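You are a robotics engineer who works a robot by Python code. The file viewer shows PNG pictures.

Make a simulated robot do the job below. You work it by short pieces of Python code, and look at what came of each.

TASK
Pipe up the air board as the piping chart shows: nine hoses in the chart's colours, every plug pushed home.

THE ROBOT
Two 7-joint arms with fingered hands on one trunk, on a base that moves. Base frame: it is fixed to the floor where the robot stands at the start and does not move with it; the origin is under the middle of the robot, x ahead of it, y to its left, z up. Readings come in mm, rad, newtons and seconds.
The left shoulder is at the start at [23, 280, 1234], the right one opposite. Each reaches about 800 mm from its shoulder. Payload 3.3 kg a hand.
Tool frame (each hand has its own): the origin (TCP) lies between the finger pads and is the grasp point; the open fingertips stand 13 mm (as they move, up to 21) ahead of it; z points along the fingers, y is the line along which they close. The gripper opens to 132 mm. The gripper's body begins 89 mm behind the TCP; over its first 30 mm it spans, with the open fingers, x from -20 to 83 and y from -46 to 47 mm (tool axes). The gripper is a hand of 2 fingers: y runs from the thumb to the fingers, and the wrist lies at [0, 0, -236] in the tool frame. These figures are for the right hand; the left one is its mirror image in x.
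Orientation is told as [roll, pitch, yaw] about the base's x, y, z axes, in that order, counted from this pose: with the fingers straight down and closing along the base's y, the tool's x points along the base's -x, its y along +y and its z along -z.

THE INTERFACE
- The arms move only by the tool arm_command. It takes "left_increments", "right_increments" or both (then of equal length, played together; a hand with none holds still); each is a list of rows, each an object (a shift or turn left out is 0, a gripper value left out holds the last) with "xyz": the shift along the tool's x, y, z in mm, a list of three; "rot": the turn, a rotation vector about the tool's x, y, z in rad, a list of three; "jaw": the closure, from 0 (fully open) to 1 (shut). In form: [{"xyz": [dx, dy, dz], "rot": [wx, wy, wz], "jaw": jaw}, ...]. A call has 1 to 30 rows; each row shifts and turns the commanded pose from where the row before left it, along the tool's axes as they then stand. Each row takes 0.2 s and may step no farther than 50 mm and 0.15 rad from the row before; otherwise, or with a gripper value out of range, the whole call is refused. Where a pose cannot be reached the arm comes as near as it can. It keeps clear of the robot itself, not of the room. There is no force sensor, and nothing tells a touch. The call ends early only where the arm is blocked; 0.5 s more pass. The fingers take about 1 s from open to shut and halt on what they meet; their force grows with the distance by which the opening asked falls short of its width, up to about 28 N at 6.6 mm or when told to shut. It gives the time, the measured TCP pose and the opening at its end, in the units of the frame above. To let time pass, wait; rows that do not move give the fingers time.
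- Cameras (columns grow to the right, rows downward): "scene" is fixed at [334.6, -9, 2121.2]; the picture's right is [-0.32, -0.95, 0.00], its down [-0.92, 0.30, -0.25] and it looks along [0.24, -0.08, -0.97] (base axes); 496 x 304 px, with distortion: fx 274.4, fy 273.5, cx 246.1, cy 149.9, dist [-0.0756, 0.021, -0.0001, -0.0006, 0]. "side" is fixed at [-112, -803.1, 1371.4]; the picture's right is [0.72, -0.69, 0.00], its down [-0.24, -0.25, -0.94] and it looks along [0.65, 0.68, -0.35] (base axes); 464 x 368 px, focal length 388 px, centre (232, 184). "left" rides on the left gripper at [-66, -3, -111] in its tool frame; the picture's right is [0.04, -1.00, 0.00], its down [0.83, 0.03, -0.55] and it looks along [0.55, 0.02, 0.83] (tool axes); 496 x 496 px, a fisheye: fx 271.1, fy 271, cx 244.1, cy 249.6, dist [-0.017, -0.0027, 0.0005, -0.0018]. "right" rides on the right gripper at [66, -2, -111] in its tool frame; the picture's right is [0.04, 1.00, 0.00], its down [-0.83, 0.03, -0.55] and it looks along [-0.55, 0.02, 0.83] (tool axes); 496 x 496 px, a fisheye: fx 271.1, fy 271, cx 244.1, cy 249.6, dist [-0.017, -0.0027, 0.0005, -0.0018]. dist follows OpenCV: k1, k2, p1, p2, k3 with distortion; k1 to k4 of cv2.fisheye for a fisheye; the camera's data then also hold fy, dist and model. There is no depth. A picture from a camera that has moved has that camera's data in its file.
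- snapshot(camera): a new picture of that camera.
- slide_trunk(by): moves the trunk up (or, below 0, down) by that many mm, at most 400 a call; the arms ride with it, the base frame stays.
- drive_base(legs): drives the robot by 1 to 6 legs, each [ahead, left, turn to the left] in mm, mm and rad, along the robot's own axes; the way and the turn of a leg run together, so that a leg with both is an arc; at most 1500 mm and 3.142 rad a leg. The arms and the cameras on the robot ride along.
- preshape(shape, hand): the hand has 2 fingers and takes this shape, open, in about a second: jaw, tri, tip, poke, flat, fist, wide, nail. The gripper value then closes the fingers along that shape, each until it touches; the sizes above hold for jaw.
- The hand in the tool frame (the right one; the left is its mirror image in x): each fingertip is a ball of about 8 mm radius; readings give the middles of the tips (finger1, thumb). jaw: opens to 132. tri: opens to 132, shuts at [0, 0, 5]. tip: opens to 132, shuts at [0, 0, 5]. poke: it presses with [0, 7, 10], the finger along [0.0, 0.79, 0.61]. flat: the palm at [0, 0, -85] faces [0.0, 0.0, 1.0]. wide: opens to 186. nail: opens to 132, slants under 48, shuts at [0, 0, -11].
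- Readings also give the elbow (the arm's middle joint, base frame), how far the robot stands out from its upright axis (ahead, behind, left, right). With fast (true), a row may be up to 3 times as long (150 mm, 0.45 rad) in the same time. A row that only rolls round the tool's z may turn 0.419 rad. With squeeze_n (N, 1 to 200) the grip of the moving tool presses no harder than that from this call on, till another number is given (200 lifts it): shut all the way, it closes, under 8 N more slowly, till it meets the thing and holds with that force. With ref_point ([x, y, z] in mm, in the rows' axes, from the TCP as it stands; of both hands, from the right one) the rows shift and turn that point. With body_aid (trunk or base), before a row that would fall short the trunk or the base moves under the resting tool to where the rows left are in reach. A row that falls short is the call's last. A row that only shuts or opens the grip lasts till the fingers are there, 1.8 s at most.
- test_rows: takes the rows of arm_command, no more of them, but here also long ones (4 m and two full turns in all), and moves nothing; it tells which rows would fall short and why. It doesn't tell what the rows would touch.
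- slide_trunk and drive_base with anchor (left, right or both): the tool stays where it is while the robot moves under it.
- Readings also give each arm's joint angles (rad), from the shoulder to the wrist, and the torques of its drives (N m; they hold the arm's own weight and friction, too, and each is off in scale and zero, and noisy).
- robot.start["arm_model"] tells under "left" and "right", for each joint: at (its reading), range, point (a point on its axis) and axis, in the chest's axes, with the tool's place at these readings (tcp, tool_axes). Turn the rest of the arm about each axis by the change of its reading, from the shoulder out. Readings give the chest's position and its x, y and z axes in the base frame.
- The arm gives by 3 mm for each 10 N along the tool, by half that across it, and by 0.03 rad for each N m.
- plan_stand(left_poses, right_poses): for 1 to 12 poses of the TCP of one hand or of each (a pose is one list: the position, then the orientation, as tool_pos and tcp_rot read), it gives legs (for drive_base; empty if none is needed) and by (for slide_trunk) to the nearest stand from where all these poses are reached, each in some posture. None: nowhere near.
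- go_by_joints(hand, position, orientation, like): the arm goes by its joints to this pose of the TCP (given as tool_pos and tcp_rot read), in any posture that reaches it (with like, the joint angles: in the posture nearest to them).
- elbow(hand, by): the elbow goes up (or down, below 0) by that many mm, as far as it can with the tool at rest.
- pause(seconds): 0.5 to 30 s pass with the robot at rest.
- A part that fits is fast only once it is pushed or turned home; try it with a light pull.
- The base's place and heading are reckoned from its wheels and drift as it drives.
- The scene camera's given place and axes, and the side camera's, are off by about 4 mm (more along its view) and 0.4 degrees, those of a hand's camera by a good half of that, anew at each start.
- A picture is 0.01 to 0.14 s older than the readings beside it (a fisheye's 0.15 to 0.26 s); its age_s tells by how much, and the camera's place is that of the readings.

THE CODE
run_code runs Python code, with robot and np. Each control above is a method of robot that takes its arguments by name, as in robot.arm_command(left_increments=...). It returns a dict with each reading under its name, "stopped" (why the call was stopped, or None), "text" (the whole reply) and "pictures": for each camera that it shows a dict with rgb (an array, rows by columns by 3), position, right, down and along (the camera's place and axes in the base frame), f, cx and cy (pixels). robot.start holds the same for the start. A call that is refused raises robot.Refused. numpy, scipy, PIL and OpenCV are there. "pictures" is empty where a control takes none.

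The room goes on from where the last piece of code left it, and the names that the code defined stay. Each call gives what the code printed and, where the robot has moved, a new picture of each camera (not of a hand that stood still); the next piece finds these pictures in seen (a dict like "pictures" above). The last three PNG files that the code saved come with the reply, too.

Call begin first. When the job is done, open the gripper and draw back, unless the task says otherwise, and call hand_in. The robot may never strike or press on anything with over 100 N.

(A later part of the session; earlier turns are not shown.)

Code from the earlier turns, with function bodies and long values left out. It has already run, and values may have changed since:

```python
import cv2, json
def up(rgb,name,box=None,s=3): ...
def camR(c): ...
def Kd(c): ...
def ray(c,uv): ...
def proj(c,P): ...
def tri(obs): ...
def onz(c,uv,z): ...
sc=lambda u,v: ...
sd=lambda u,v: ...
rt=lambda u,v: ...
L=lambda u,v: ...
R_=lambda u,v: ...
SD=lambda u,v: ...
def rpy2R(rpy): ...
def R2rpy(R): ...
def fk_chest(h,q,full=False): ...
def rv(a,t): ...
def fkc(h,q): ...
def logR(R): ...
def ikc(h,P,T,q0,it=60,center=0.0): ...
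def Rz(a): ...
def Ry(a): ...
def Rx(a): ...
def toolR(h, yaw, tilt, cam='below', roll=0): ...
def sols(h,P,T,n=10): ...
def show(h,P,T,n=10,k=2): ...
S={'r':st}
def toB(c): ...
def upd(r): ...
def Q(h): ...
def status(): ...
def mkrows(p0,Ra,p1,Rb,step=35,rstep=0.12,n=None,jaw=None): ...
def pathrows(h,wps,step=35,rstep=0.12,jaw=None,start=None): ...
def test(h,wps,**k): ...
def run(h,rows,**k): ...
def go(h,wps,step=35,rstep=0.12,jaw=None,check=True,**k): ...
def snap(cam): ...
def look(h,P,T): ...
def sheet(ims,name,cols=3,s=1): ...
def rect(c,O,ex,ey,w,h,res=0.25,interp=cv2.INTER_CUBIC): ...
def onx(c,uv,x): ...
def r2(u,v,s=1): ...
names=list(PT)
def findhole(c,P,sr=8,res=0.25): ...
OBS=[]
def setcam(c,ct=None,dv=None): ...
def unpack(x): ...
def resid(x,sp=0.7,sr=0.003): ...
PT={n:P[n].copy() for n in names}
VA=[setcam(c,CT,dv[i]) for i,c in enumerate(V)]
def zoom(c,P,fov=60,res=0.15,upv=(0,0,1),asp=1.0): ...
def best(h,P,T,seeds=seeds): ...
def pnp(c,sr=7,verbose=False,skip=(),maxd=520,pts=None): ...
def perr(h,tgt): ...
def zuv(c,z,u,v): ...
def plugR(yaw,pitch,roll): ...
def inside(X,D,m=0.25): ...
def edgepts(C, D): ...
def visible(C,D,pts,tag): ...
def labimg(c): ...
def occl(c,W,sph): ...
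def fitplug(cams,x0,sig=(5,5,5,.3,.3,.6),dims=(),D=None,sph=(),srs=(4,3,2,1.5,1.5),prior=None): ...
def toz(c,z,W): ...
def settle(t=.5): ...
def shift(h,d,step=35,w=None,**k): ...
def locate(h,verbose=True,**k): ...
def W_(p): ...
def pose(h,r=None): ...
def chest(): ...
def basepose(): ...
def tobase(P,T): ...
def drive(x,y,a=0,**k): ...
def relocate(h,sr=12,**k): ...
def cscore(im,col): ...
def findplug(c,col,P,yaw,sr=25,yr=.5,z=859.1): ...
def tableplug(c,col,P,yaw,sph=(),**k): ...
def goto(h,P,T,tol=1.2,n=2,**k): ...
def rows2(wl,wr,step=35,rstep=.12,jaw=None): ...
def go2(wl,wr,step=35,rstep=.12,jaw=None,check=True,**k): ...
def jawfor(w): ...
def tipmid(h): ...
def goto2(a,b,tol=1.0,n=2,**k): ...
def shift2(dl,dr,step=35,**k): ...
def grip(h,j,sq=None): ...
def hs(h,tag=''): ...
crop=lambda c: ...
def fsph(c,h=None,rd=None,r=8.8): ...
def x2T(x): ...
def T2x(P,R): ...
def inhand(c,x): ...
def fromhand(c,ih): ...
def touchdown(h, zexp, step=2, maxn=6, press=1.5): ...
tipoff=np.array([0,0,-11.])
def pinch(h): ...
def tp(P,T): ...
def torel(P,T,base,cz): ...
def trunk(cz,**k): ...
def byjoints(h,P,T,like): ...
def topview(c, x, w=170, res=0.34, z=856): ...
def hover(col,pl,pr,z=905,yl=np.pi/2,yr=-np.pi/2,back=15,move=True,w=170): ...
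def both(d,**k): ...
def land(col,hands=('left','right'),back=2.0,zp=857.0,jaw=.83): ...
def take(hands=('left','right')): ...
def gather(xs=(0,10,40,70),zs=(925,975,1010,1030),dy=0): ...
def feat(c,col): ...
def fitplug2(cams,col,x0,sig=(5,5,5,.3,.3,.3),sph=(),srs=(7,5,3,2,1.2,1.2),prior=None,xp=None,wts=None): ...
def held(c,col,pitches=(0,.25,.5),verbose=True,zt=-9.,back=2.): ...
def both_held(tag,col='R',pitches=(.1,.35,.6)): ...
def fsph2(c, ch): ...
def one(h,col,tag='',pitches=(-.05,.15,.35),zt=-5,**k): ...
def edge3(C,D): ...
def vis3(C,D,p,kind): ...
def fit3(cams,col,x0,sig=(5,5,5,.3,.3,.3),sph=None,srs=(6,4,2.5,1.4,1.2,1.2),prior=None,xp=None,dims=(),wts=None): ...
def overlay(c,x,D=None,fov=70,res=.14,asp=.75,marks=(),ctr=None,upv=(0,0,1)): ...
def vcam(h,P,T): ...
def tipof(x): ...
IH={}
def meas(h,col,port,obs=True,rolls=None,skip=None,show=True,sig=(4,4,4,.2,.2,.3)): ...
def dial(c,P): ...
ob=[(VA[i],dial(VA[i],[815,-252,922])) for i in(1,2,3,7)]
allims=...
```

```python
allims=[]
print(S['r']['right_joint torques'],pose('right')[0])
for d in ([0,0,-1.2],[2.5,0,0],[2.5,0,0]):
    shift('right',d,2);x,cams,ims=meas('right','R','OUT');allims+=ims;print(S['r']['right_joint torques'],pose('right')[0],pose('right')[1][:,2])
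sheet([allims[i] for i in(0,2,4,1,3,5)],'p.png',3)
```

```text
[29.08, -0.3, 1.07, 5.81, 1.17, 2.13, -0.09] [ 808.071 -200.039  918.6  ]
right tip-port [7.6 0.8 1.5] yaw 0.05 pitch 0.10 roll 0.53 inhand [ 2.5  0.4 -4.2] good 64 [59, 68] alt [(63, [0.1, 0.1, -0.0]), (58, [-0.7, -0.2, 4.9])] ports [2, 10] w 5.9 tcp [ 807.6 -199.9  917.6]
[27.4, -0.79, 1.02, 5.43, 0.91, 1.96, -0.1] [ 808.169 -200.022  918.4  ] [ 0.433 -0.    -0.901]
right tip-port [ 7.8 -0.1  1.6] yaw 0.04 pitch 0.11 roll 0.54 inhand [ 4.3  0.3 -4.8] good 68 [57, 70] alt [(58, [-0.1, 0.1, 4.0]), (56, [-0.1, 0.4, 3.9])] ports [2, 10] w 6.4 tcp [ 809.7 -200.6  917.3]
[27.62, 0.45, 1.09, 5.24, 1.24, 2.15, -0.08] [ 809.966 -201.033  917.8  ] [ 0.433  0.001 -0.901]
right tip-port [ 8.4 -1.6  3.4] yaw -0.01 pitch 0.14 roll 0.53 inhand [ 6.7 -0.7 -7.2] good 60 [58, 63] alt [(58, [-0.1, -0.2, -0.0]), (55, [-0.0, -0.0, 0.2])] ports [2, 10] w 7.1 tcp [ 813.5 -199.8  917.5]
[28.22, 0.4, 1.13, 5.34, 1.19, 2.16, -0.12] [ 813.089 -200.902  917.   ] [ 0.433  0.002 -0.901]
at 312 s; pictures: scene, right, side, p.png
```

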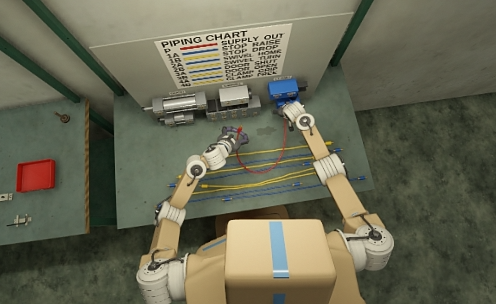

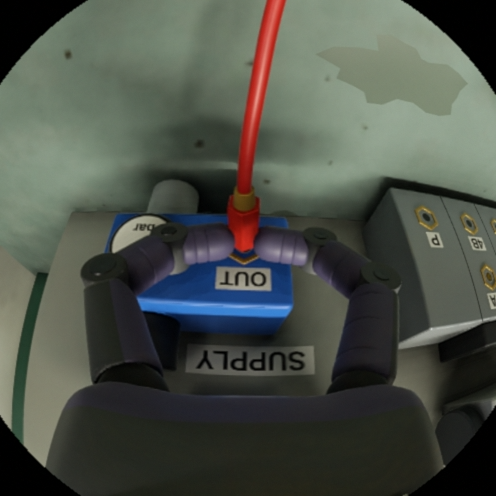

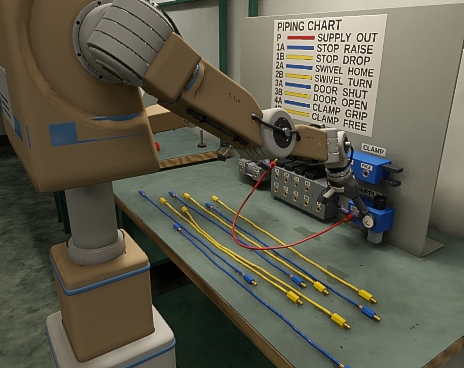

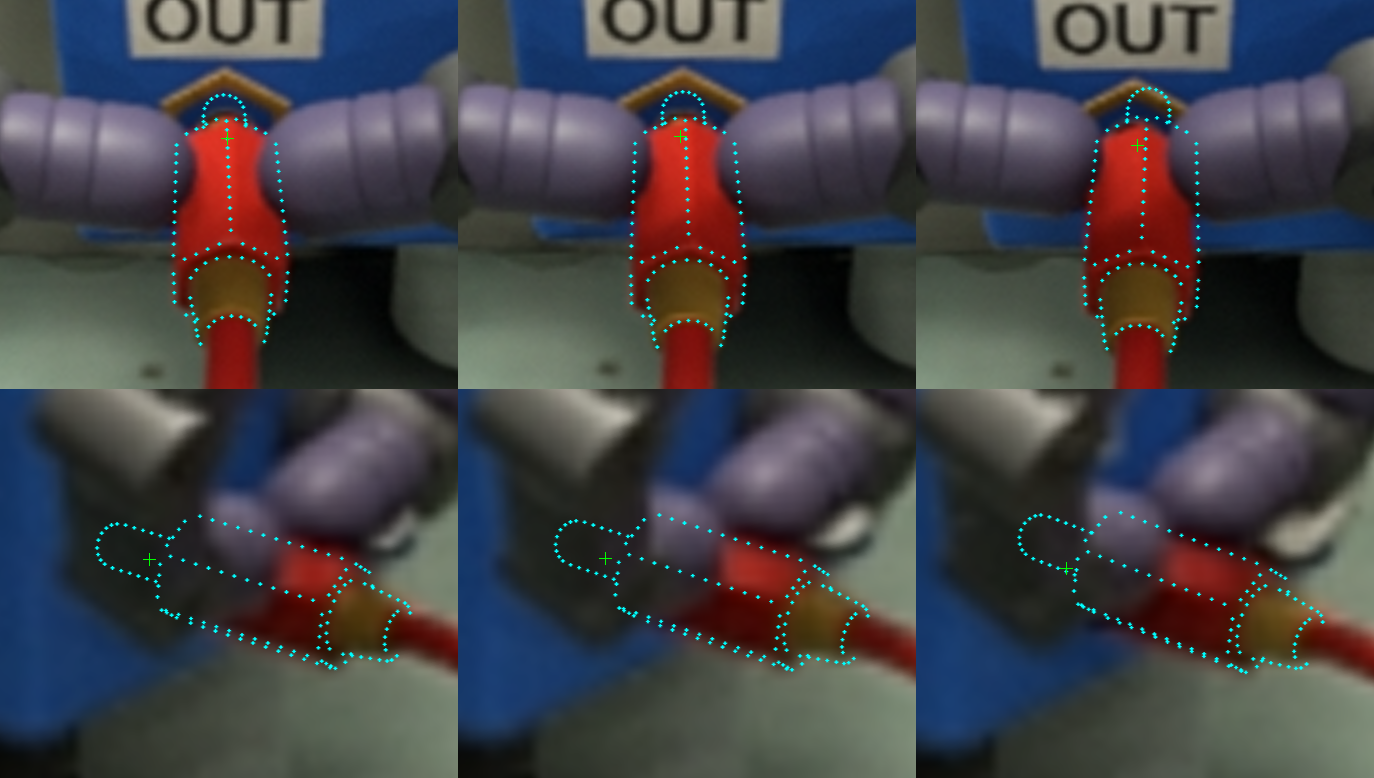

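```python
shift('right',[-3,0,0],2);settle();hs('right')
grip('right',.84);settle();hs('right')
shift('right',[-26,0,-2],5)
def portplug(cams,col,port,sph=None,d0=(8,11,14),rolls=(0,.5),verbose=True):
    res=[]
    for d in d0:
        for rl in rolls:
            x0=np.r_[PT[port]+[d-27.2,0,0],0,0.02,rl]
            def pri(x):
                ax=plugR(*x[3:6])[:,0];m=x[:3]+ax*(PT[port][0]-x[0])/ax[0];return (m-PT[port])[1:]/.3
            xa,inf=fit3(cams,col,x0,sig=(6,3,3,.08,.1,.4),sph=sph,prior=pri,srs=(4,2.5,1.4,1.2));res.append((inf['good'],xa,inf))
    res.sort(key=lambda a:-a[0]);g,x,inf=res[0]
    if verbose: print(port,'depth %.1f'%(tipof(x)[0]-PT[port][0]),(x[:3]-PT[port]).round(1),x[3:6].round(2),'good %.0f'%g,inf['n'],'alt',[(round(a[0]),round(tipof(a[1])[0]-PT[port][0],1)) for a in res[1:4]])
    return x
cr=locate('right',skip=('OUT',));cl=locate('left',skip=('OUT',),maxd=700)
x=portplug([cr,cl],'R','OUT',sph=[fsph(cr),fsph(cr)+fsph(cl)]);print(pinch('right'),cr['tp2']+cr['tR2']@tipoff)
sheet([overlay(k,x,fov=80,res=.14,marks=[PT['OUT']]) for k in(cr,cl)],'p.png',2)
```

```text
[ 813.  -200.9  917.1] w 6.5 tips [[-0.4, 10.4, -10.9], [-0.3, -12.9, -11.0]] d 23.3
 [ 813.2 -199.5  918.3] w 22.7 tips [[0.3, 18.4, -11.2], [-1.0, -21.0, -11.4]] d 39.4
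pnp ['P', '4A', '4B'] dp [-0.96 -0.98  0.81] dr [-0.6  2.1 -2.6] rms 0.09
pnp ['GRIP', '4A', '4B', 'HOME', '2A', '3A', '1B', '2B', '3B', '1A'] dp [-0.46 -0.78  1.34] dr [-3.1 -0.6  6.3] rms 0.13
OUT depth 8.4 [-18.7  -1.5  -0.8] [0.01 0.06 0.63] good 69 [94, 14] alt [(68, np.float64(8.4)), (66, np.float64(8.5)), (66, np.float64(8.4))]
[ 783.166 -200.044  926.091] [ 782.188 -200.805  927.007]
at 317 s; pictures: scene, right, side, p.png
```

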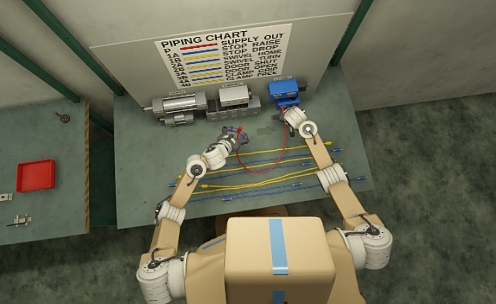

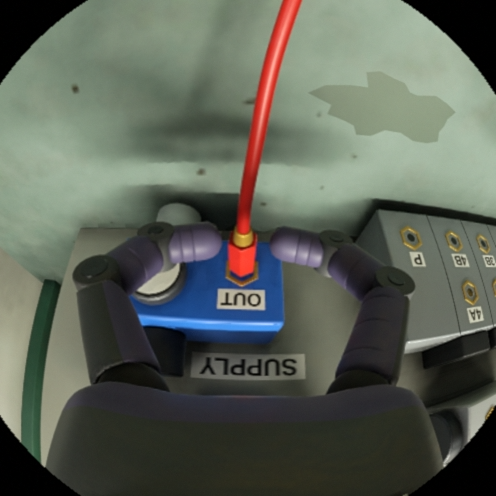

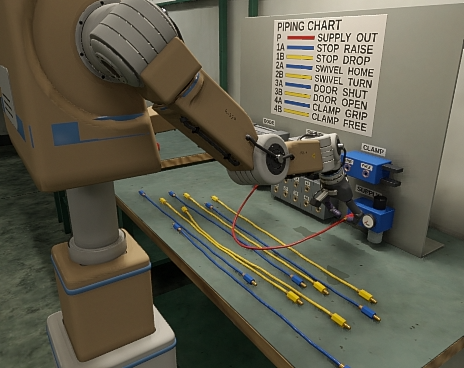

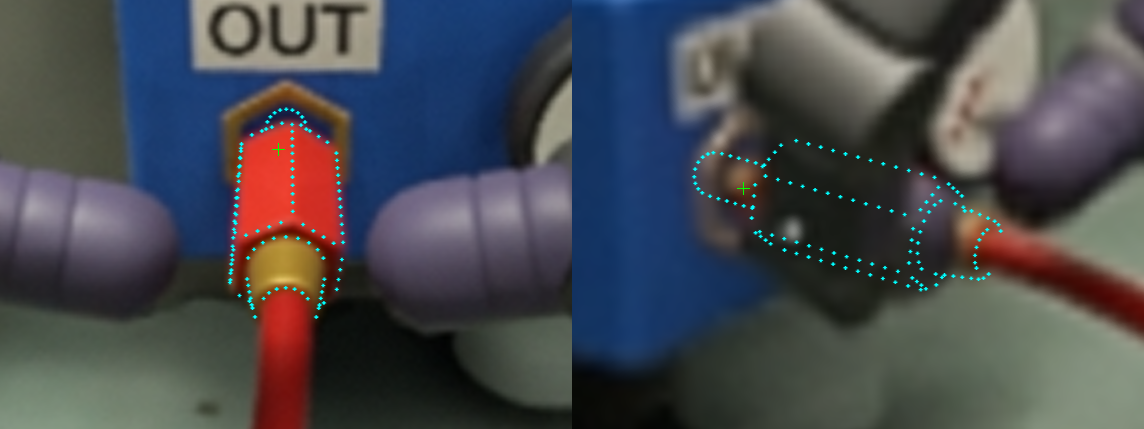

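```python
pt=cr['tp2']+cr['tR2']@(tipoff+[0,tipmid('right')[1],0])
shift('right',x[:3]+[-13-8,0,1.5]-pt,3);settle();hs('right')
grip('right',1,200);settle();hs('right')
allims=[];cmd=0
for d in (0,3,3,3):
    if d: shift('right',[d,0,0],1.5)
    cmd+=d;cr=locate('right',verbose=False,skip=('OUT',));x=portplug([cr],'R','OUT',sph=[fsph(cr)],rolls=(.55,));print(cmd,(cr['tp2']+cr['tR2']@tipoff).round(1),S['r']['right_gripper_width'])
    allims.append(overlay(cr,x,fov=60,res=.17,asp=1))
sheet(allims,'p.png',4)
```

```text
[ 789.6 -198.7  909.3] w 22.5 tips [[0.3, 18.4, -11.2], [-0.9, -20.6, -11.6]] d 39.0
 [ 789.3 -199.1  909.5] w 4.6 tips [[-0.1, 10.7, -10.1], [0.3, -13.8, -10.2]] d 24.5
OUT depth 15.7 [-11.5  -0.    2.4] [0.01 0.   0.65] good 43 [66] alt [(33, np.float64(8.1)), (32, np.float64(8.1))]
0 [ 784.9 -198.7  920.3] 4.6
OUT depth 8.5 [-18.7   0.4  -1.3] [-0.01  0.06  0.68] good 36 [61] alt [(28, np.float64(17.1)), (28, np.float64(7.7))]
3 [ 785.3 -198.7  919.6] 4.6
OUT depth 7.7 [-19.4   0.6  -1.6] [-0.    0.09  0.65] good 41 [60] alt [(36, np.float64(8.5)), (30, np.float64(18.2))]
6 [ 786.1 -198.1  918.3] 4.9
OUT depth 18.4 [-8.8 -0.4  1.6] [0.03 0.01 0.65] good 42 [69] alt [(38, np.float64(8.1)), (37, np.float64(8.1))]
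9 [ 787.5 -198.7  918.8] 5.0
at 324 s; pictures: scene, right, side, p.png
```

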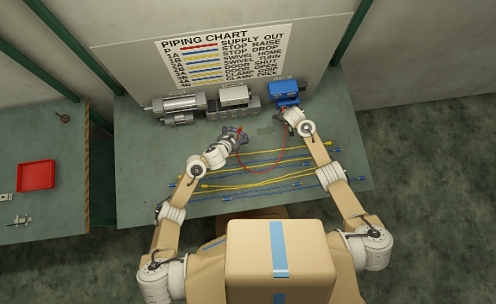

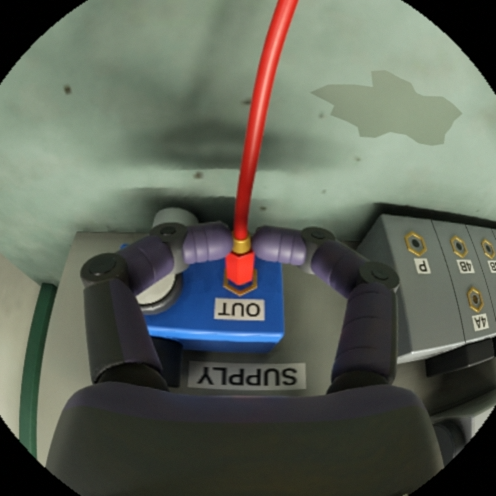

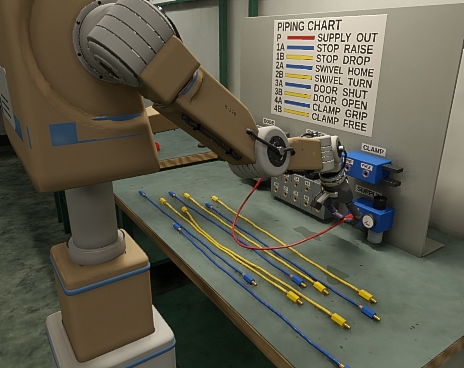

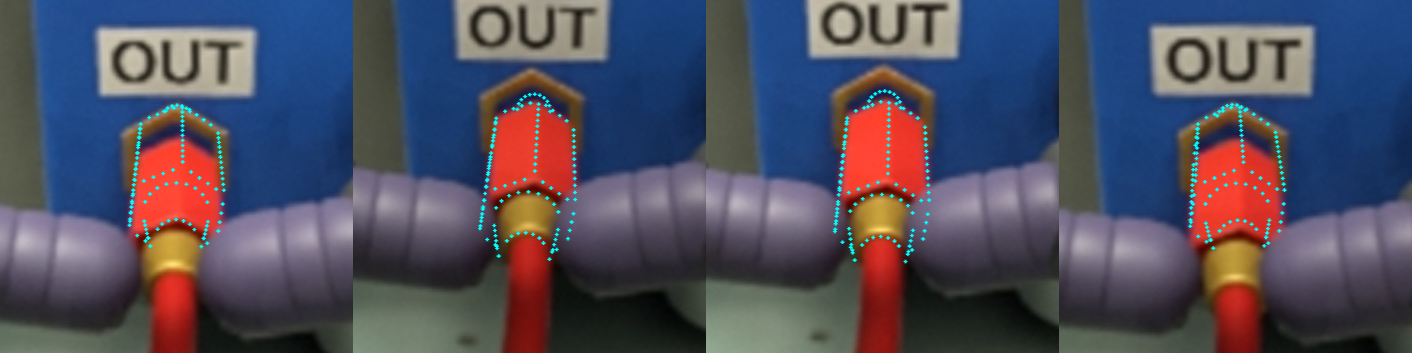

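```python
def tq(h,n=4):
    o=[]
    for i in range(n): settle();o.append(S['r'][h+'_joint torques'])
    return np.mean(o,0),np.std(o,0)
def force(h,dt):
    p,R,pts,axs=fkc(h,Q(h));cp,cR=chest();pp=p+R@tipoff
    J=np.cross(axs,(pp-pts)/1000);sd=np.array([1.5,1.5,.8,.8,.15,.15,.1])
    F=np.linalg.lstsq(J/sd[:,None],dt/sd,rcond=None)[0];return cR@F
t1,s1=tq('right');print(t1,s1,pinch('right'))
T_=[t1]
for i in range(3):
    shift('right',[-3,0,0],1.5);t,s=tq('right',3);T_.append(t);print(t,pinch('right'),pose('right')[1][:,2])
grip('right',.85);t0_,s=tq('right');print('open',t0_,pinch('right'),pose('right')[1][:,2])
for t in T_: print(force('right',t-t0_))
```

```text
[30.095  0.592  1.675  5.805  1.475  2.203 -0.083] [0.166 0.071 0.05  0.136 0.011 0.008 0.018] [ 788.358 -199.225  920.014]
[25.737 -0.563  1.313  4.923  0.69   1.393 -0.097] [ 788.304 -199.039  920.205] [ 0.435 -0.002 -0.9  ]
[19.263 -0.863  0.743  3.357 -0.107  0.15  -0.093] [ 787.646 -199.06   919.181] [ 0.439 -0.    -0.898]
[15.42  -1.753  0.297  2.587 -0.753 -0.507 -0.1  ] [ 787.971 -196.883  919.976] [ 0.44   0.001 -0.898]
open [19.955 -0.208  0.93   3.58   0.075  0.133 -0.028] [ 783.415 -198.461  920.195] [ 0.437 -0.002 -0.9  ]
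[11.809 -1.44   3.35 ]
[6.37  0.22  2.048]
[-0.047  0.908 -1.065]
[-4.261  2.317 -2.621]
at 336 s; pictures: scene, right, side
```

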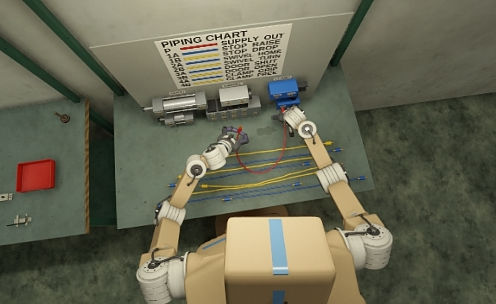

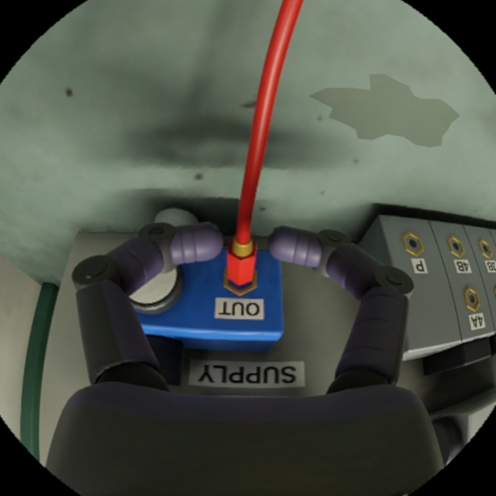

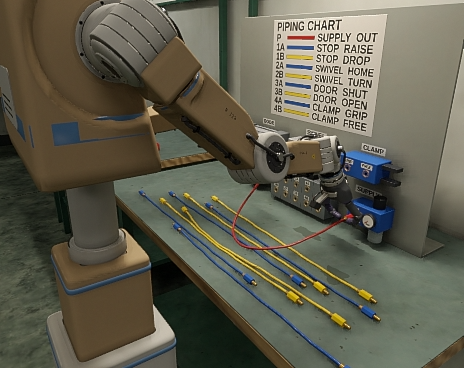

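```python
def F_(h,t0): return force(h,np.array(S['r'][h+'_joint torques'])-t0)
def plaincrop(c,P,fov=60,res=.17,asp=1): return zoom(c,P,fov,res,asp=asp)[0]
shift('right',[0,0,1.5],2);settle();grip('right',1,200);settle();hs('right');allims=[];cmd=0
for d in (6,3,3,3,3):
    shift('right',[d,0,0],1.5);cmd+=d
    cr=locate('right',verbose=False,skip=('OUT',));F=F_('right',t0_);print(cmd,pinch('right').round(1),(cr['tp2']+cr['tR2']@tipoff).round(1),S['r']['right_gripper_width'],'F',F.round(1))
    allims.append(plaincrop(cr,PT['OUT']-[15,0,0],res=.2))
    if F[0]>28: break
sheet(allims,'p.png',5)
```

```text
[ 790.1 -198.4  911.4] w 4.6 tips [[-0.2, 8.3, -9.6], [-0.1, -14.9, -10.8]] d 23.2
6 [ 785.9 -198.2  918.4] [ 785.5 -198.2  919.7] 4.7 F [ 9.5 -1.   2. ]
9 [ 790.4 -198.   920.9] [ 789.4 -199.2  921.4] 4.6 F [ 6.1 -1.1  1.7]
12 [ 791.5 -198.6  921.5] [ 791.2 -198.9  921.4] 4.6 F [ 8.2 -2.3  2.3]
15 [ 793.3 -198.1  920.6] [ 792.7 -198.5  920.5] 4.6 F [12.5 -0.9  1.4]
18 [ 795.2 -198.6  919. ] [ 794.7 -197.4  919.4] 5.3 F [17.6 -0.6  3.6]
at 345 s; pictures: scene, right, side, p.png
```

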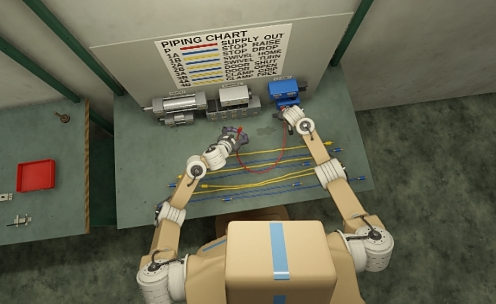

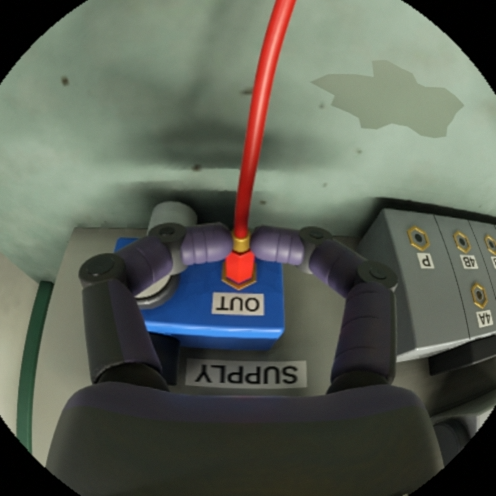

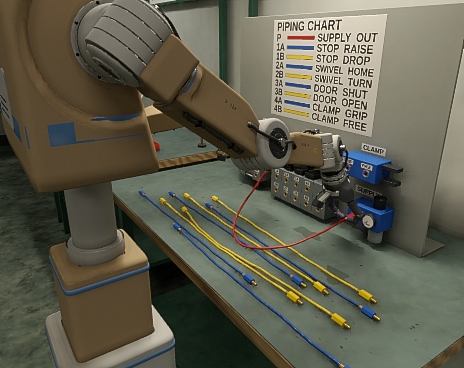

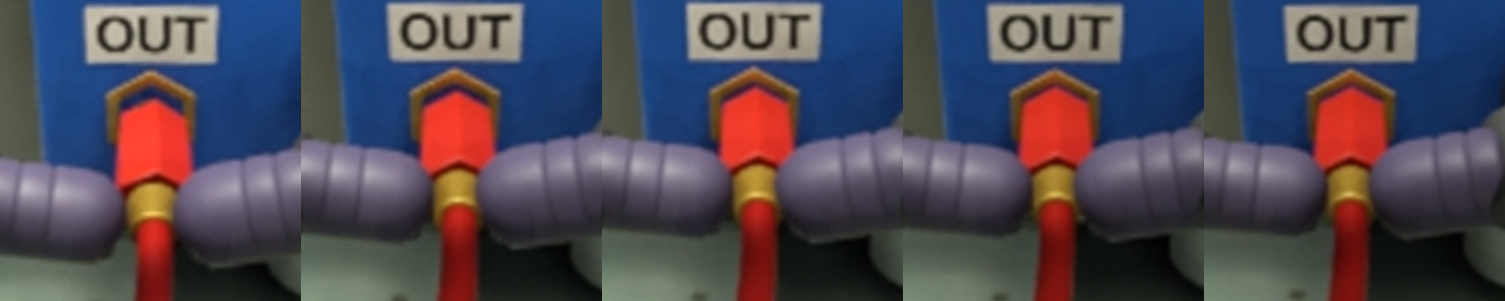

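```python
for d in (-9,-4,-3):
    shift('right',[d,0,0],2);settle();print(d,pinch('right').round(1),'F',F_('right',t0_).round(1),S['r']['right_gripper_width'])
shift('right',[4,0,0],2)
grip('right',.82);settle();shift('right',[-25,0,0],6);shift('right',[-15,0,35],10)
cr=locate('right',skip=('OUT',));cl=locate('left',skip=('OUT',),maxd=700)
x=portplug([cr,cl],'R','OUT',sph=[fsph(cr),fsph(cr)+fsph(cl)],d0=(12,14),rolls=(.55,))
sheet([overlay(k,x,fov=80,res=.14,marks=[PT['OUT']]) for k in(cr,cl)],'p.png',2)
```

```text
-9 [ 793.5 -199.1  921.2] F [ 1.5 -0.3  1.5] 4.3
-4 [ 792.9 -199.2  922.6] F [-5.4  0.7 -2.1] 2.9
-3 [ 789.5 -198.6  922.8] F [-5.7  0.4 -3.4] 2.3
pnp ['P', '4A', '4B', 'HOME', '3A'] dp [-0.84  0.6   1.66] dr [-1.1 -0.2  0.7] rms 0.08
pnp ['GRIP', '4A', '4B', 'HOME', '2A', '3A', '1B', '2B', '3B', '1A'] dp [-0.62 -0.26  1.15] dr [-1.9 -0.8  5.9] rms 0.13
OUT depth 11.0 [-16.2  -0.1   1. ] [-0.01 -0.    0.47] good 125 [84, 96] alt [(120, np.float64(11.3))]
at 355 s; pictures: scene, right, side, p.png
```

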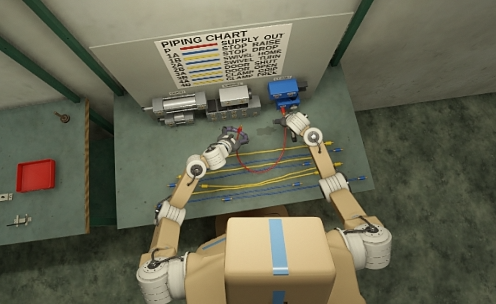

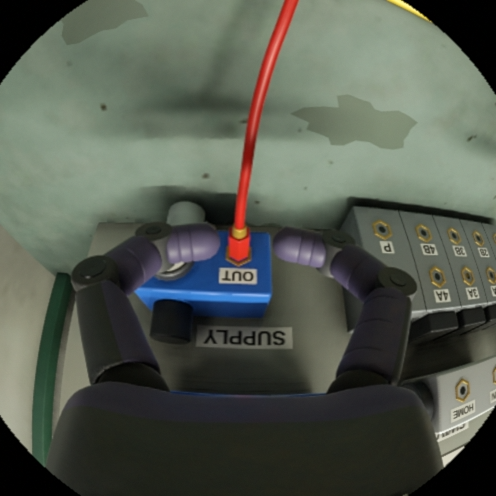

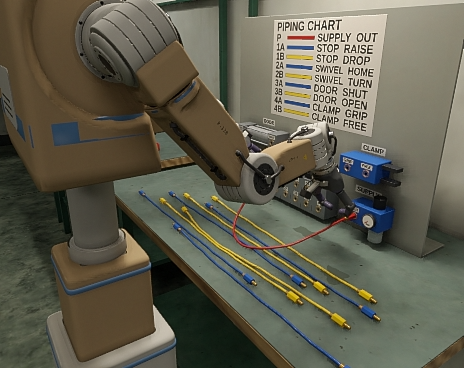

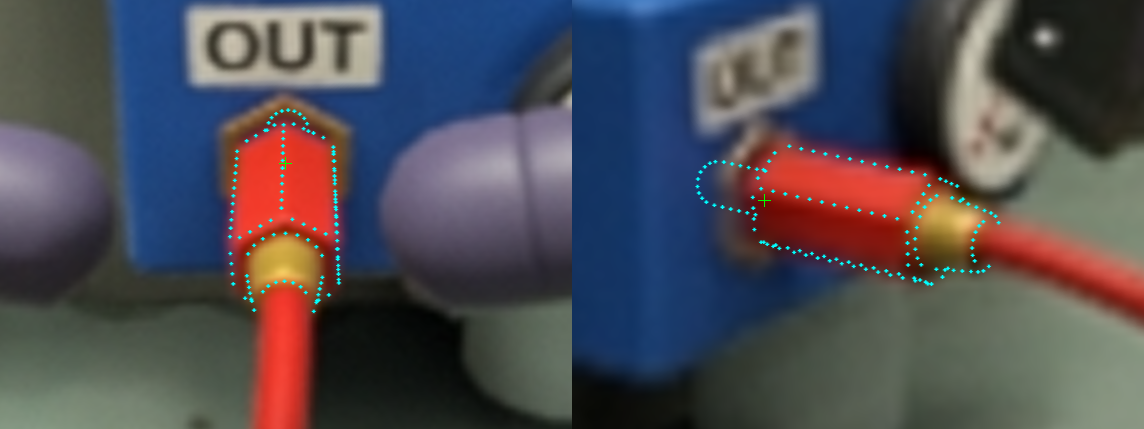

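```python
w=tp((752,-225,975),toolR('right',1.25,.45));print(proj(vcam('right',*w),PT['OUT']))
go('right',[tp((745,-215,985),toolR('right',.5,.46)),w],step=25)
c2=locate('right',skip=('OUT',),maxd=800)
x=portplug([cr,c2],'R','OUT',sph=[[],[]],d0=(12,14),rolls=(.55,))
sheet([overlay(c2,x,fov=70,res=.1,marks=[PT['OUT']]),plaincrop(c2,x[:3],70,.1,.75)],'p.png',2)
```

```text
[161.916 211.048]
OUT depth 11.9 [-15.3  -0.2  -0.4] [-0.01 -0.01  0.46] good 112 [93, 89] alt [(107, np.float64(12.1))]
at 359 s; pictures: scene, right, side, p.png
```

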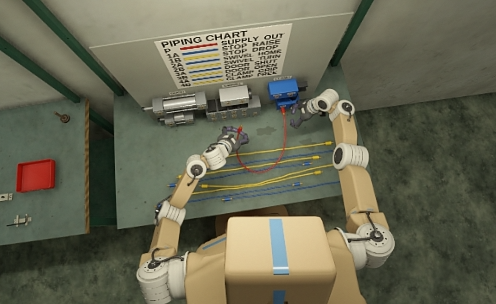

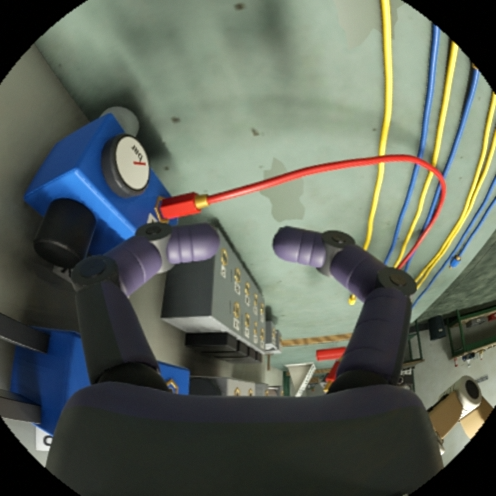

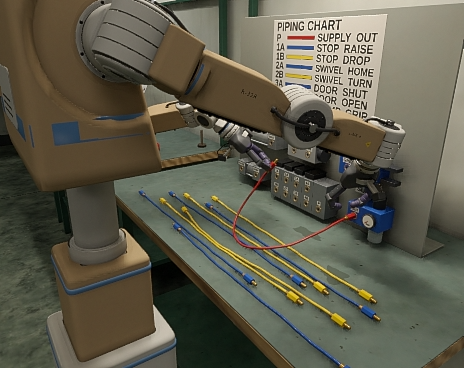

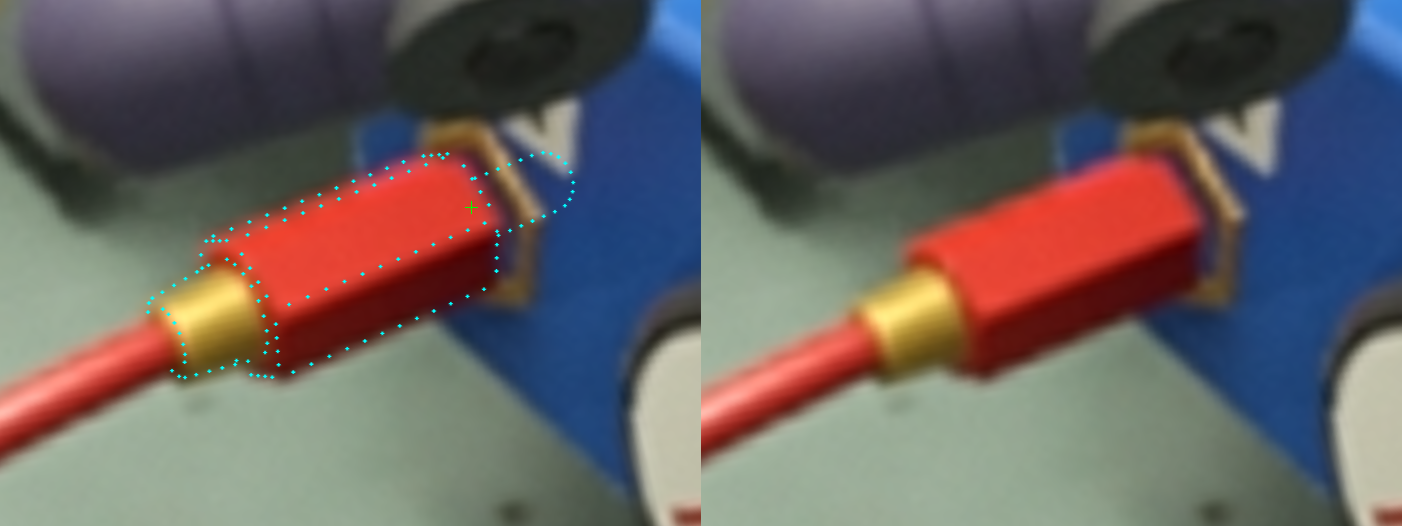

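```python
def truepinch(c): return c['tp2']+c['tR2']@(tipoff+[0,tipmid(c['h'])[1],0])
def pushhome(h,port,depth=8.4,Fmax=24,dz=1.5,opening=.86,maxcmd=30,show=True):
    c=locate(h,verbose=False,skip=(port,));rear=PT[port][0]+depth-40.2
    shift(h,np.array([rear-7,PT[port][1],PT[port][2]+dz])-truepinch(c),4)
    c=locate(h,verbose=False,skip=(port,));off=truepinch(c)-pinch(h);t0=np.array(S['r'][h+'_joint torques']);ims=[plaincrop(c,PT[port]-[15,0,0],res=.2)]
    print('at',(truepinch(c)-PT[port]).round(1),'ports',c['nob'])
    grip(h,1,200);cmd=0;log=[]
    while cmd<maxcmd:
        d=6 if cmd==0 else 3;shift(h,[d,0,0.1*d],2);cmd+=d;settle();F=F_(h,t0);p=pinch(h)+off-PT[port]
        print(' cmd',cmd,p.round(1),'F',F.round(1),'w',S['r'][h+'_gripper_width'])
        if F[0]>Fmax or p[0]>-24: break
    c=locate(h,verbose=False,skip=(port,));ims.append(plaincrop(c,PT[port]-[15,0,0],res=.2))
    b=min(F[0]/2.,cmd);shift(h,[-b,0,-.1*b],3);settle();print(' eased',(pinch(h)+off-PT[port]).round(1),'F',F_(h,t0).round(1))
    grip(h,opening);shift(h,[-6,0,0],3)
    c=locate(h,verbose=False,skip=(port,));ims.append(plaincrop(c,PT[port]-[15,0,0],res=.2))
    return ims
T=toolR('right',0,.46)
go('right',[tp((745,-215,985),toolR('right',.5,.46)),tp((770,-199,955),T),tp((783,-199,925),T)],step=20)
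ims=pushhome('right','OUT',11.9,28)
shift('right',[-15,0,35],10)
cr=locate('right',skip=('OUT',));cl=locate('left',skip=('OUT',),maxd=700)
x=portplug([cr,cl],'R','OUT',sph=[fsph(cr),fsph(cr)+fsph(cl)],d0=(12,14),rolls=(.55,))
sheet(ims+[plaincrop(cl,PT['OUT']-[15,0,0],res=.2)],'p.png',4)
```

```text
at [-34.8   1.    1.8] ports 3
 cmd 6 [-29.7   0.1   1.1] F [ 5.3 -0.3  0.9] w 3.7
 cmd 9 [-29.5   0.    0.6] F [12.3 -0.4  2.7] w 3.6
 cmd 12 [-29.3   0.8   0.7] F [15.8 -0.8  4.3] w 3.6
 cmd 15 [-29.4   0.4   0.8] F [18.6  0.2  6.3] w 4.6
 cmd 18 [-28.1   0.4   0.9] F [21.  -0.7  8.8] w 5.5
 cmd 21 [-27.   -0.4   0.6] F [24.2 -0.3 10.1] w 6.2
 cmd 24 [-18.3   0.5   0.8] F [16.7  0.7  7.6] w 5.7
 eased [-20.2   0.1   1.8] F [-0.1  2.6  3.6]
pnp ['P', '4A', '4B'] dp [ 0.09 -0.27  0.94] dr [-2.1 -1.2  1.2] rms 0.03
pnp ['GRIP', '4A', '4B', 'HOME', '2A', '3A', '1B', '2B', '3B', '1A'] dp [-0.99 -1.58  1.49] dr [-2.5 -1.4  6.2] rms 0.14
OUT depth 13.1 [-14.1   0.3   0.7] [-0.01  0.    0.41] good 116 [98, 81] alt [(116, np.float64(12.9))]
at 384 s; pictures: scene, right, side, p.png
```

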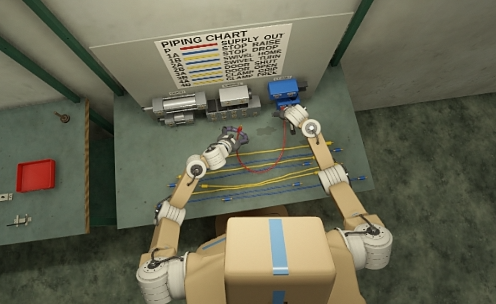

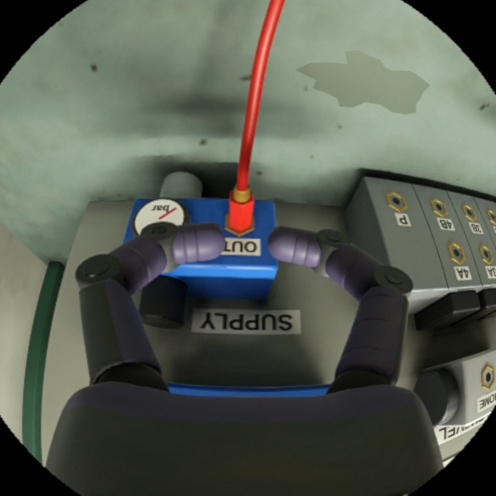

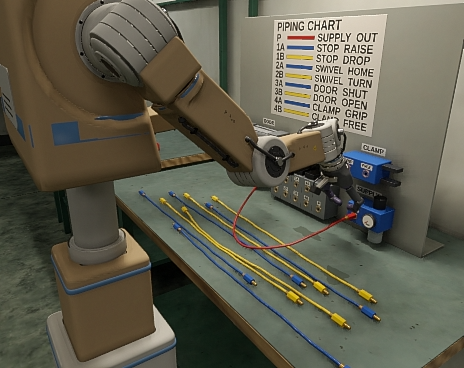

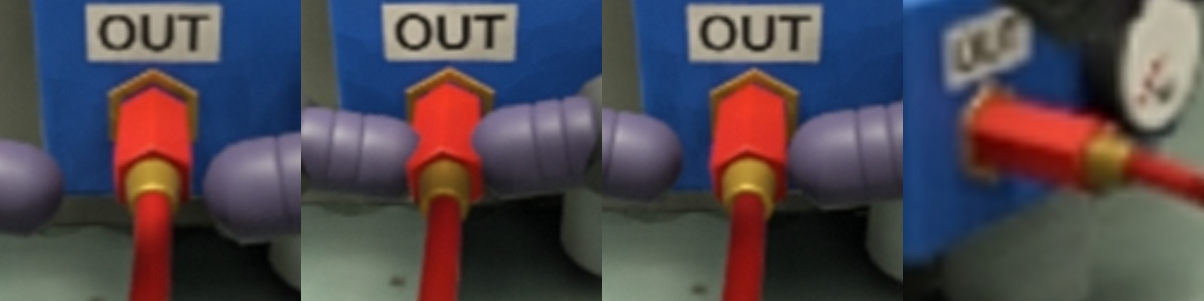

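```python
go('right',[tp((740,-215,1000),toolR('right',0,.5)),tp((690,-260,1030),toolR('right',0,.6))],step=25)
go('left',[tp((720,30,1000),toolR('left',-.1,.6))],step=25)
r=drive(192,-215,anchor='left');print(r['text'][:200]);settle();status()
go('left',[tp((760,-40,930),toolR('left',0,.58))],step=15)
c=relocate('left');x=held(c,'R',(.35,.6,.85),zt=-4);IH['left']=inhand(c,x)
sheet([overlay(c,x,fov=60,res=.12)],'p.png',1)
```

```text
time_s: 392.9
left_tool_pos: [718.9, -87.9, 990.6]
left_tcp_rot: [0.003, 0.611, 2.874]
left_gripper_width: 5.8
left_shape: nail
left_fingertips: [[-0.1, 10.2, -11.7], [-0.1, -12.1, -10.5]]
left_joint 
t 393.4 base [ 192.316 -218.555    0.001] chest [ 200.11  -215.492 1364.4  ] out [541.0, 312.0, 363.0, 351.0]
left [724.9  34.6 990.6] z [ 0.567 -0.059 -0.821] y [-0.1   -0.995  0.003] w 5.8 q [ 0.39  0.09  0.01  1.64 -0.78 -1.35 -0.88] el [ 346.   92. 1108.]
right [ 701.4 -483.5 1022.1] z [ 0.562  0.    -0.827] y [-0.004  1.    -0.002] w 20.3 q [ 0.33 -0.04  0.15  1.84 -0.68 -1.57 -1.06] el [ 332. -488. 1098.]
pnp ['4A', '1B', '2B', '1A'] dp [-0.19 -0.55  1.3 ] dr [ 0.8 -3.3  1.3] rms 0.02
left plug [769.99 -40.3  924.82   0.02   0.74   0.52] inhand [ 4.1 -2.2  0.7] n [58] 46 rms 0.34 sd [0.56 0.05 0.2  0.   0.01 0.02] alt [(41, np.float64(0.74)), (40, np.float64(0.74))]
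at 396 s; pictures: scene, right, left, side, p.png
```

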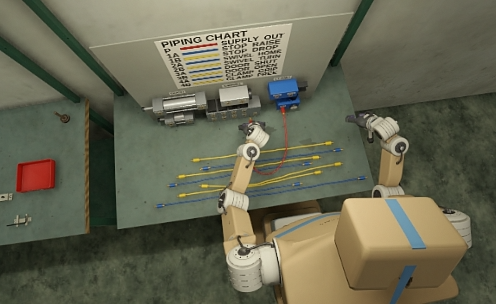

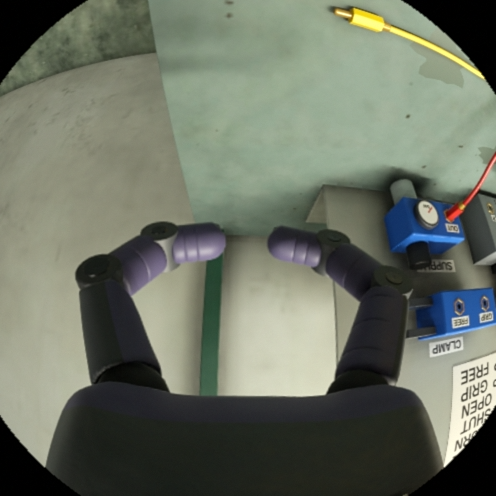

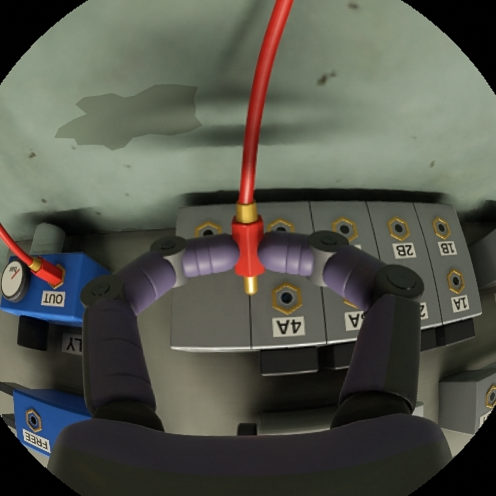

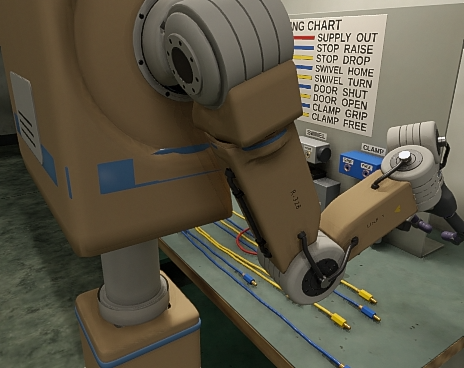

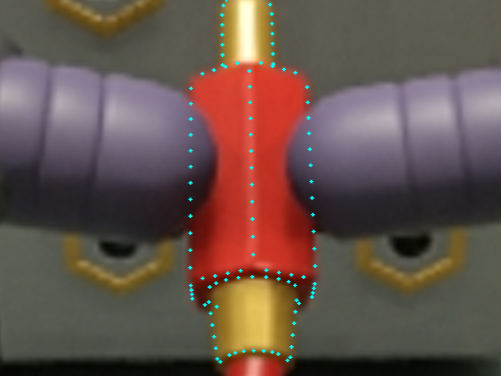

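```python
def held3(c,col,pitches=(0,.2),rolls=(0,.5),back=1.5,zt=-4.,cams2=(),sph2=(),verbose=True):
    p,R=c.get('tp2',c['tp']),c.get('tR2',c['tR']);h=c['h'];yv=R[:,1]*(1 if h=='right' else -1)
    yaw=np.arctan2(-yv[0],yv[1]);roll0=np.arcsin(yv[2]);ym=tipmid(h)[1];res=[]
    for pt in pitches:
        for rl in rolls:
            x0=np.r_[p+R@np.array([(2 if h=='right' else -2),ym,zt]),yaw,pt,roll0+rl]
            pri=lambda x:np.array([((R.T@(x[:3]-p))[2]-zt)/(1.5 if cams2 else .5)])
            x,inf=fit3([c]+list(cams2),col,x0,sig=(5,5,5,.2,.4,.25),sph=[fsph(c)]+list(sph2),prior=pri,srs=(7,4,2.5,1.4,1.2));res.append((inf['good'],x,inf))
    res.sort(key=lambda a:-a[0]);g,x,inf=res[0];IH[h]=inhand(c,x)
    if verbose: print(h,'pinch',pinch(h).round(1),'plug',x.round(2),'inhand',IH[h][0].round(1),'good %.0f'%g,'alt',[(round(a[0]),round(float(a[1][4]),2)) for a in res[1:4]],'w',S['r'][h+'_gripper_width'])
    return x
def observer(h,P,side=None,dist=215,dz=105,x=700,yaw=.65,tilt=.85):
    sg=side or (1 if h=='left' else -1);w=tp((x,P[1]+sg*dist,P[2]+dz),toolR(h,-sg*yaw,tilt));print('obs px',proj(vcam(h,*w),np.array(P)-[35,0,0]).round());return w
def level(h,col,xy,tilt=.6,zs=(872,868,865),roll=0):
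    T=toolR(h,0,tilt);go(h,[tp((xy[0],xy[1],895),T)],step=12);ims=[]
    for z in zs:
        go(h,[tp((xy[0],xy[1],z),T)],step=3,check=False);c=locate(h,verbose=False);x=held3(c,col,(0,.25));ims.append(overlay(c,x,fov=50,res=.15,asp=1))
        if x[4]<.04: break
    return ims
go('right',[observer('right',PT['P'],dz=125,dist=230)])
ims=level('left','R',(778,-69));sheet(ims,'p.png',3)
```

```text
obs px [335. 181.]
left pinch [778.  -68.8 871.3] plug [785.82 -68.06 865.48   0.02   0.56   0.51] inhand [ 2.8 -2.   0.4] good 57 alt [(56, 0.56), (14, 0.25), (13, -0.02)] w 5.6
left pinch [778.1 -68.9 870. ] plug [785.23 -68.   861.62  -0.01   0.22   0.43] inhand [ 1.  -1.8  0. ] good 40 alt [(39, 0.22), (38, 0.22), (37, 0.23)] w 5.2
left pinch [780.5 -69.1 867.1] plug [788.5  -68.17 858.66  -0.02   0.04   0.43] inhand [ 0.8 -2.   1.5] good 30 alt [(29, 0.03), (28, 0.03), (24, 0.02)] w 5.3
at 405 s; pictures: scene, right, left, side, p.png
```

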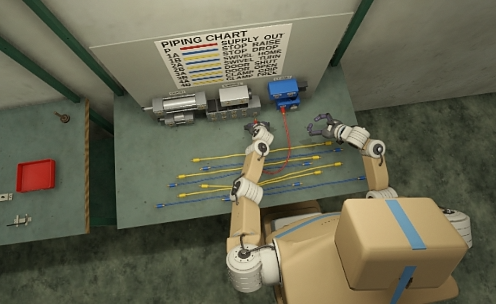

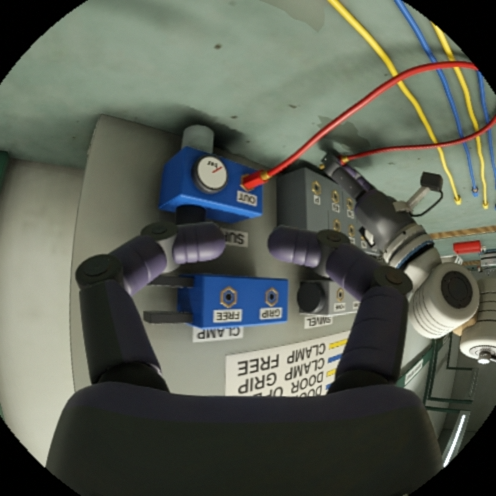

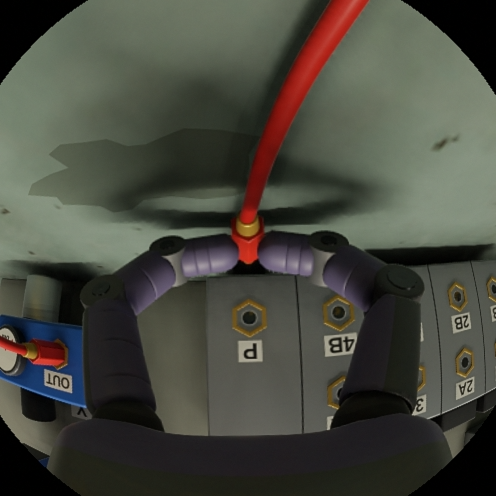

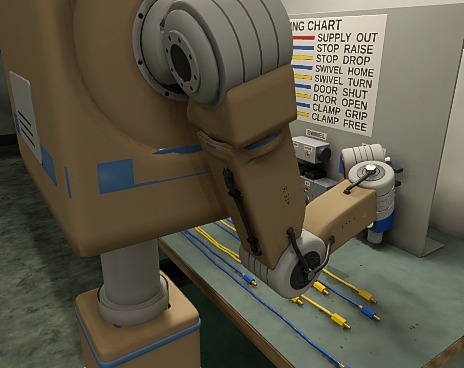

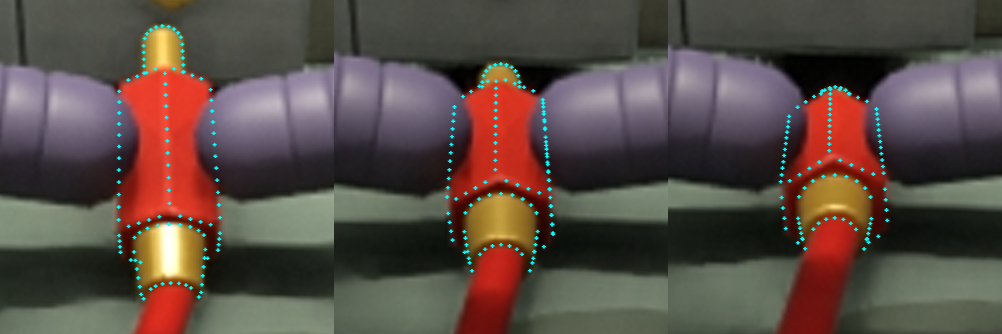

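```python
go('left',[tp((776,-69,880),toolR('left',0,.58)),tp((776,-69,898),toolR('left',0,.55))],step=6,check=False)
def meas0(h,col,port,pitches=(0,.15),rolls=(0,.5)):
    o='left' if h=='right' else 'right'
    c=locate(h,verbose=False,skip=(port,));co=locate(o,verbose=False,maxd=700,skip=(port,))
    return held3(c,col,pitches,rolls,cams2=[co],sph2=[fsph(c)+fsph(co)])
meas0('left','R','P')
x,cams,ims=meas('left','R','P');sheet(ims,'p.png',2,1.2)
```

```text
left pinch [773.3 -69.4 894.9] plug [779.49 -67.54 886.41  -0.01   0.04  -0.36] inhand [ 0.3 -1.9 -0.2] good 37 alt [(35, 0.04), (34, 0.06), (34, 0.07)] w 5.0
left tip-port [-13.9   2.4  -4.1] yaw 0.01 pitch 0.07 roll -0.36 inhand [ 1.8 -2.2  2.1] good 41 [55, 26] alt [(40, [-0.2, 1.0, 0.3]), (39, [-0.1, 0.8, 0.2])] ports [1, 2] w 5.0 tcp [779.3 -69.4 886. ]
at 408 s; pictures: scene, left, side, p.png
```

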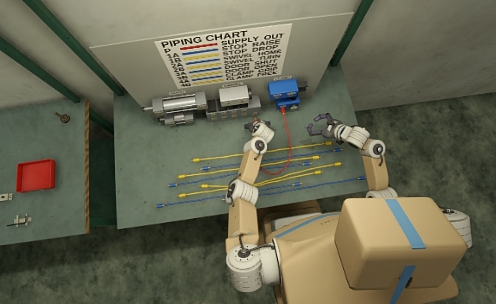

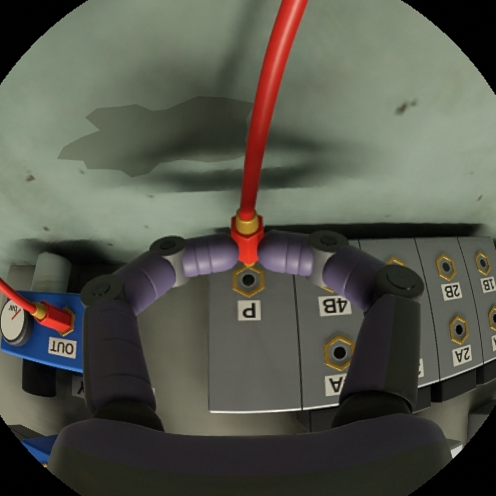

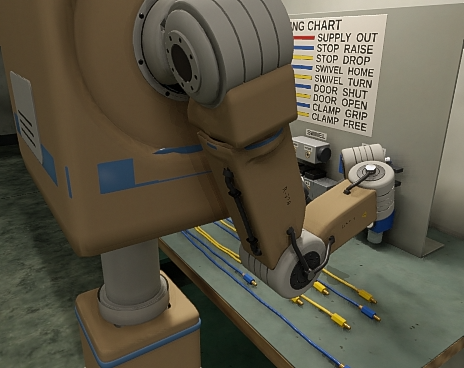

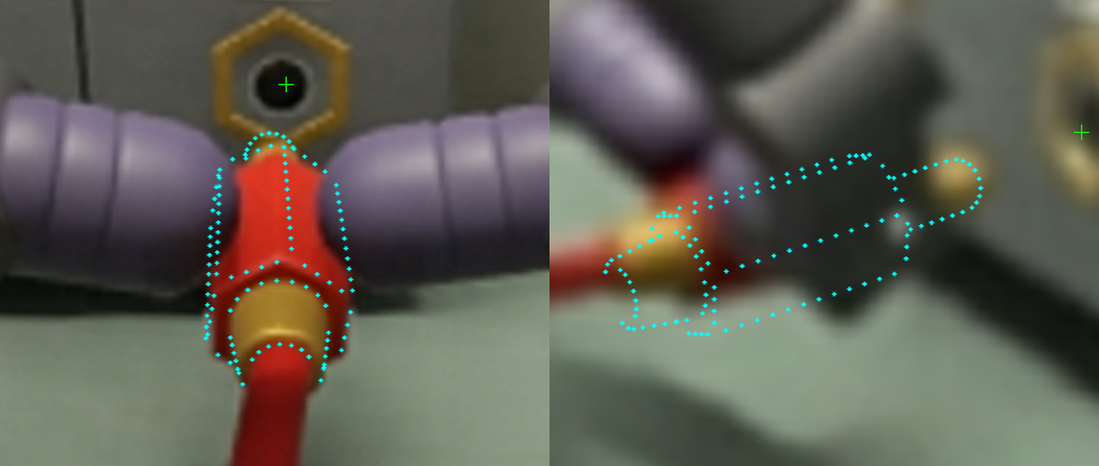

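```python
LW={n:(15 if len(n)<=2 else 21) for n in names}
def gray(im): return im.astype(np.float32).mean(2)
def qual(c,P):
    d=P-c['position'];D=np.linalg.norm(d);return D/max(d[0]/D,1e-3)
LT={};LP={}
for n in names:
    P=PT[n]+[0,0,19.5];cand=sorted([(qual(VA[i],P),i) for i,m,_,_ in OBS if m==n])
    LP[n]=P;LT[n]=[(i,rect(VA[i],P,(0,-1,0),(0,0,-1),2*LW[n],19,.25)) for q,i in cand[:4]]
ims=[]
for n in names:
    for k in range(4):
        t=np.zeros((80,172,3),np.uint8)
        if k<len(LT[n]): m=LT[n][k][1];t[:m.shape[0],:m.shape[1]]=m
        ims.append(t)
sheet(ims,'p.png',8,1);print(names)
```

```text
['OPEN', 'SHUT', 'TURN', 'RAISE', 'DROP', 'GRIP', 'FREE', 'OUT', 'P', '4A', '4B', 'HOME', '2A', '3A', '1B', '2B', '3B', '1A']
at 408 s; pictures: p.png
```

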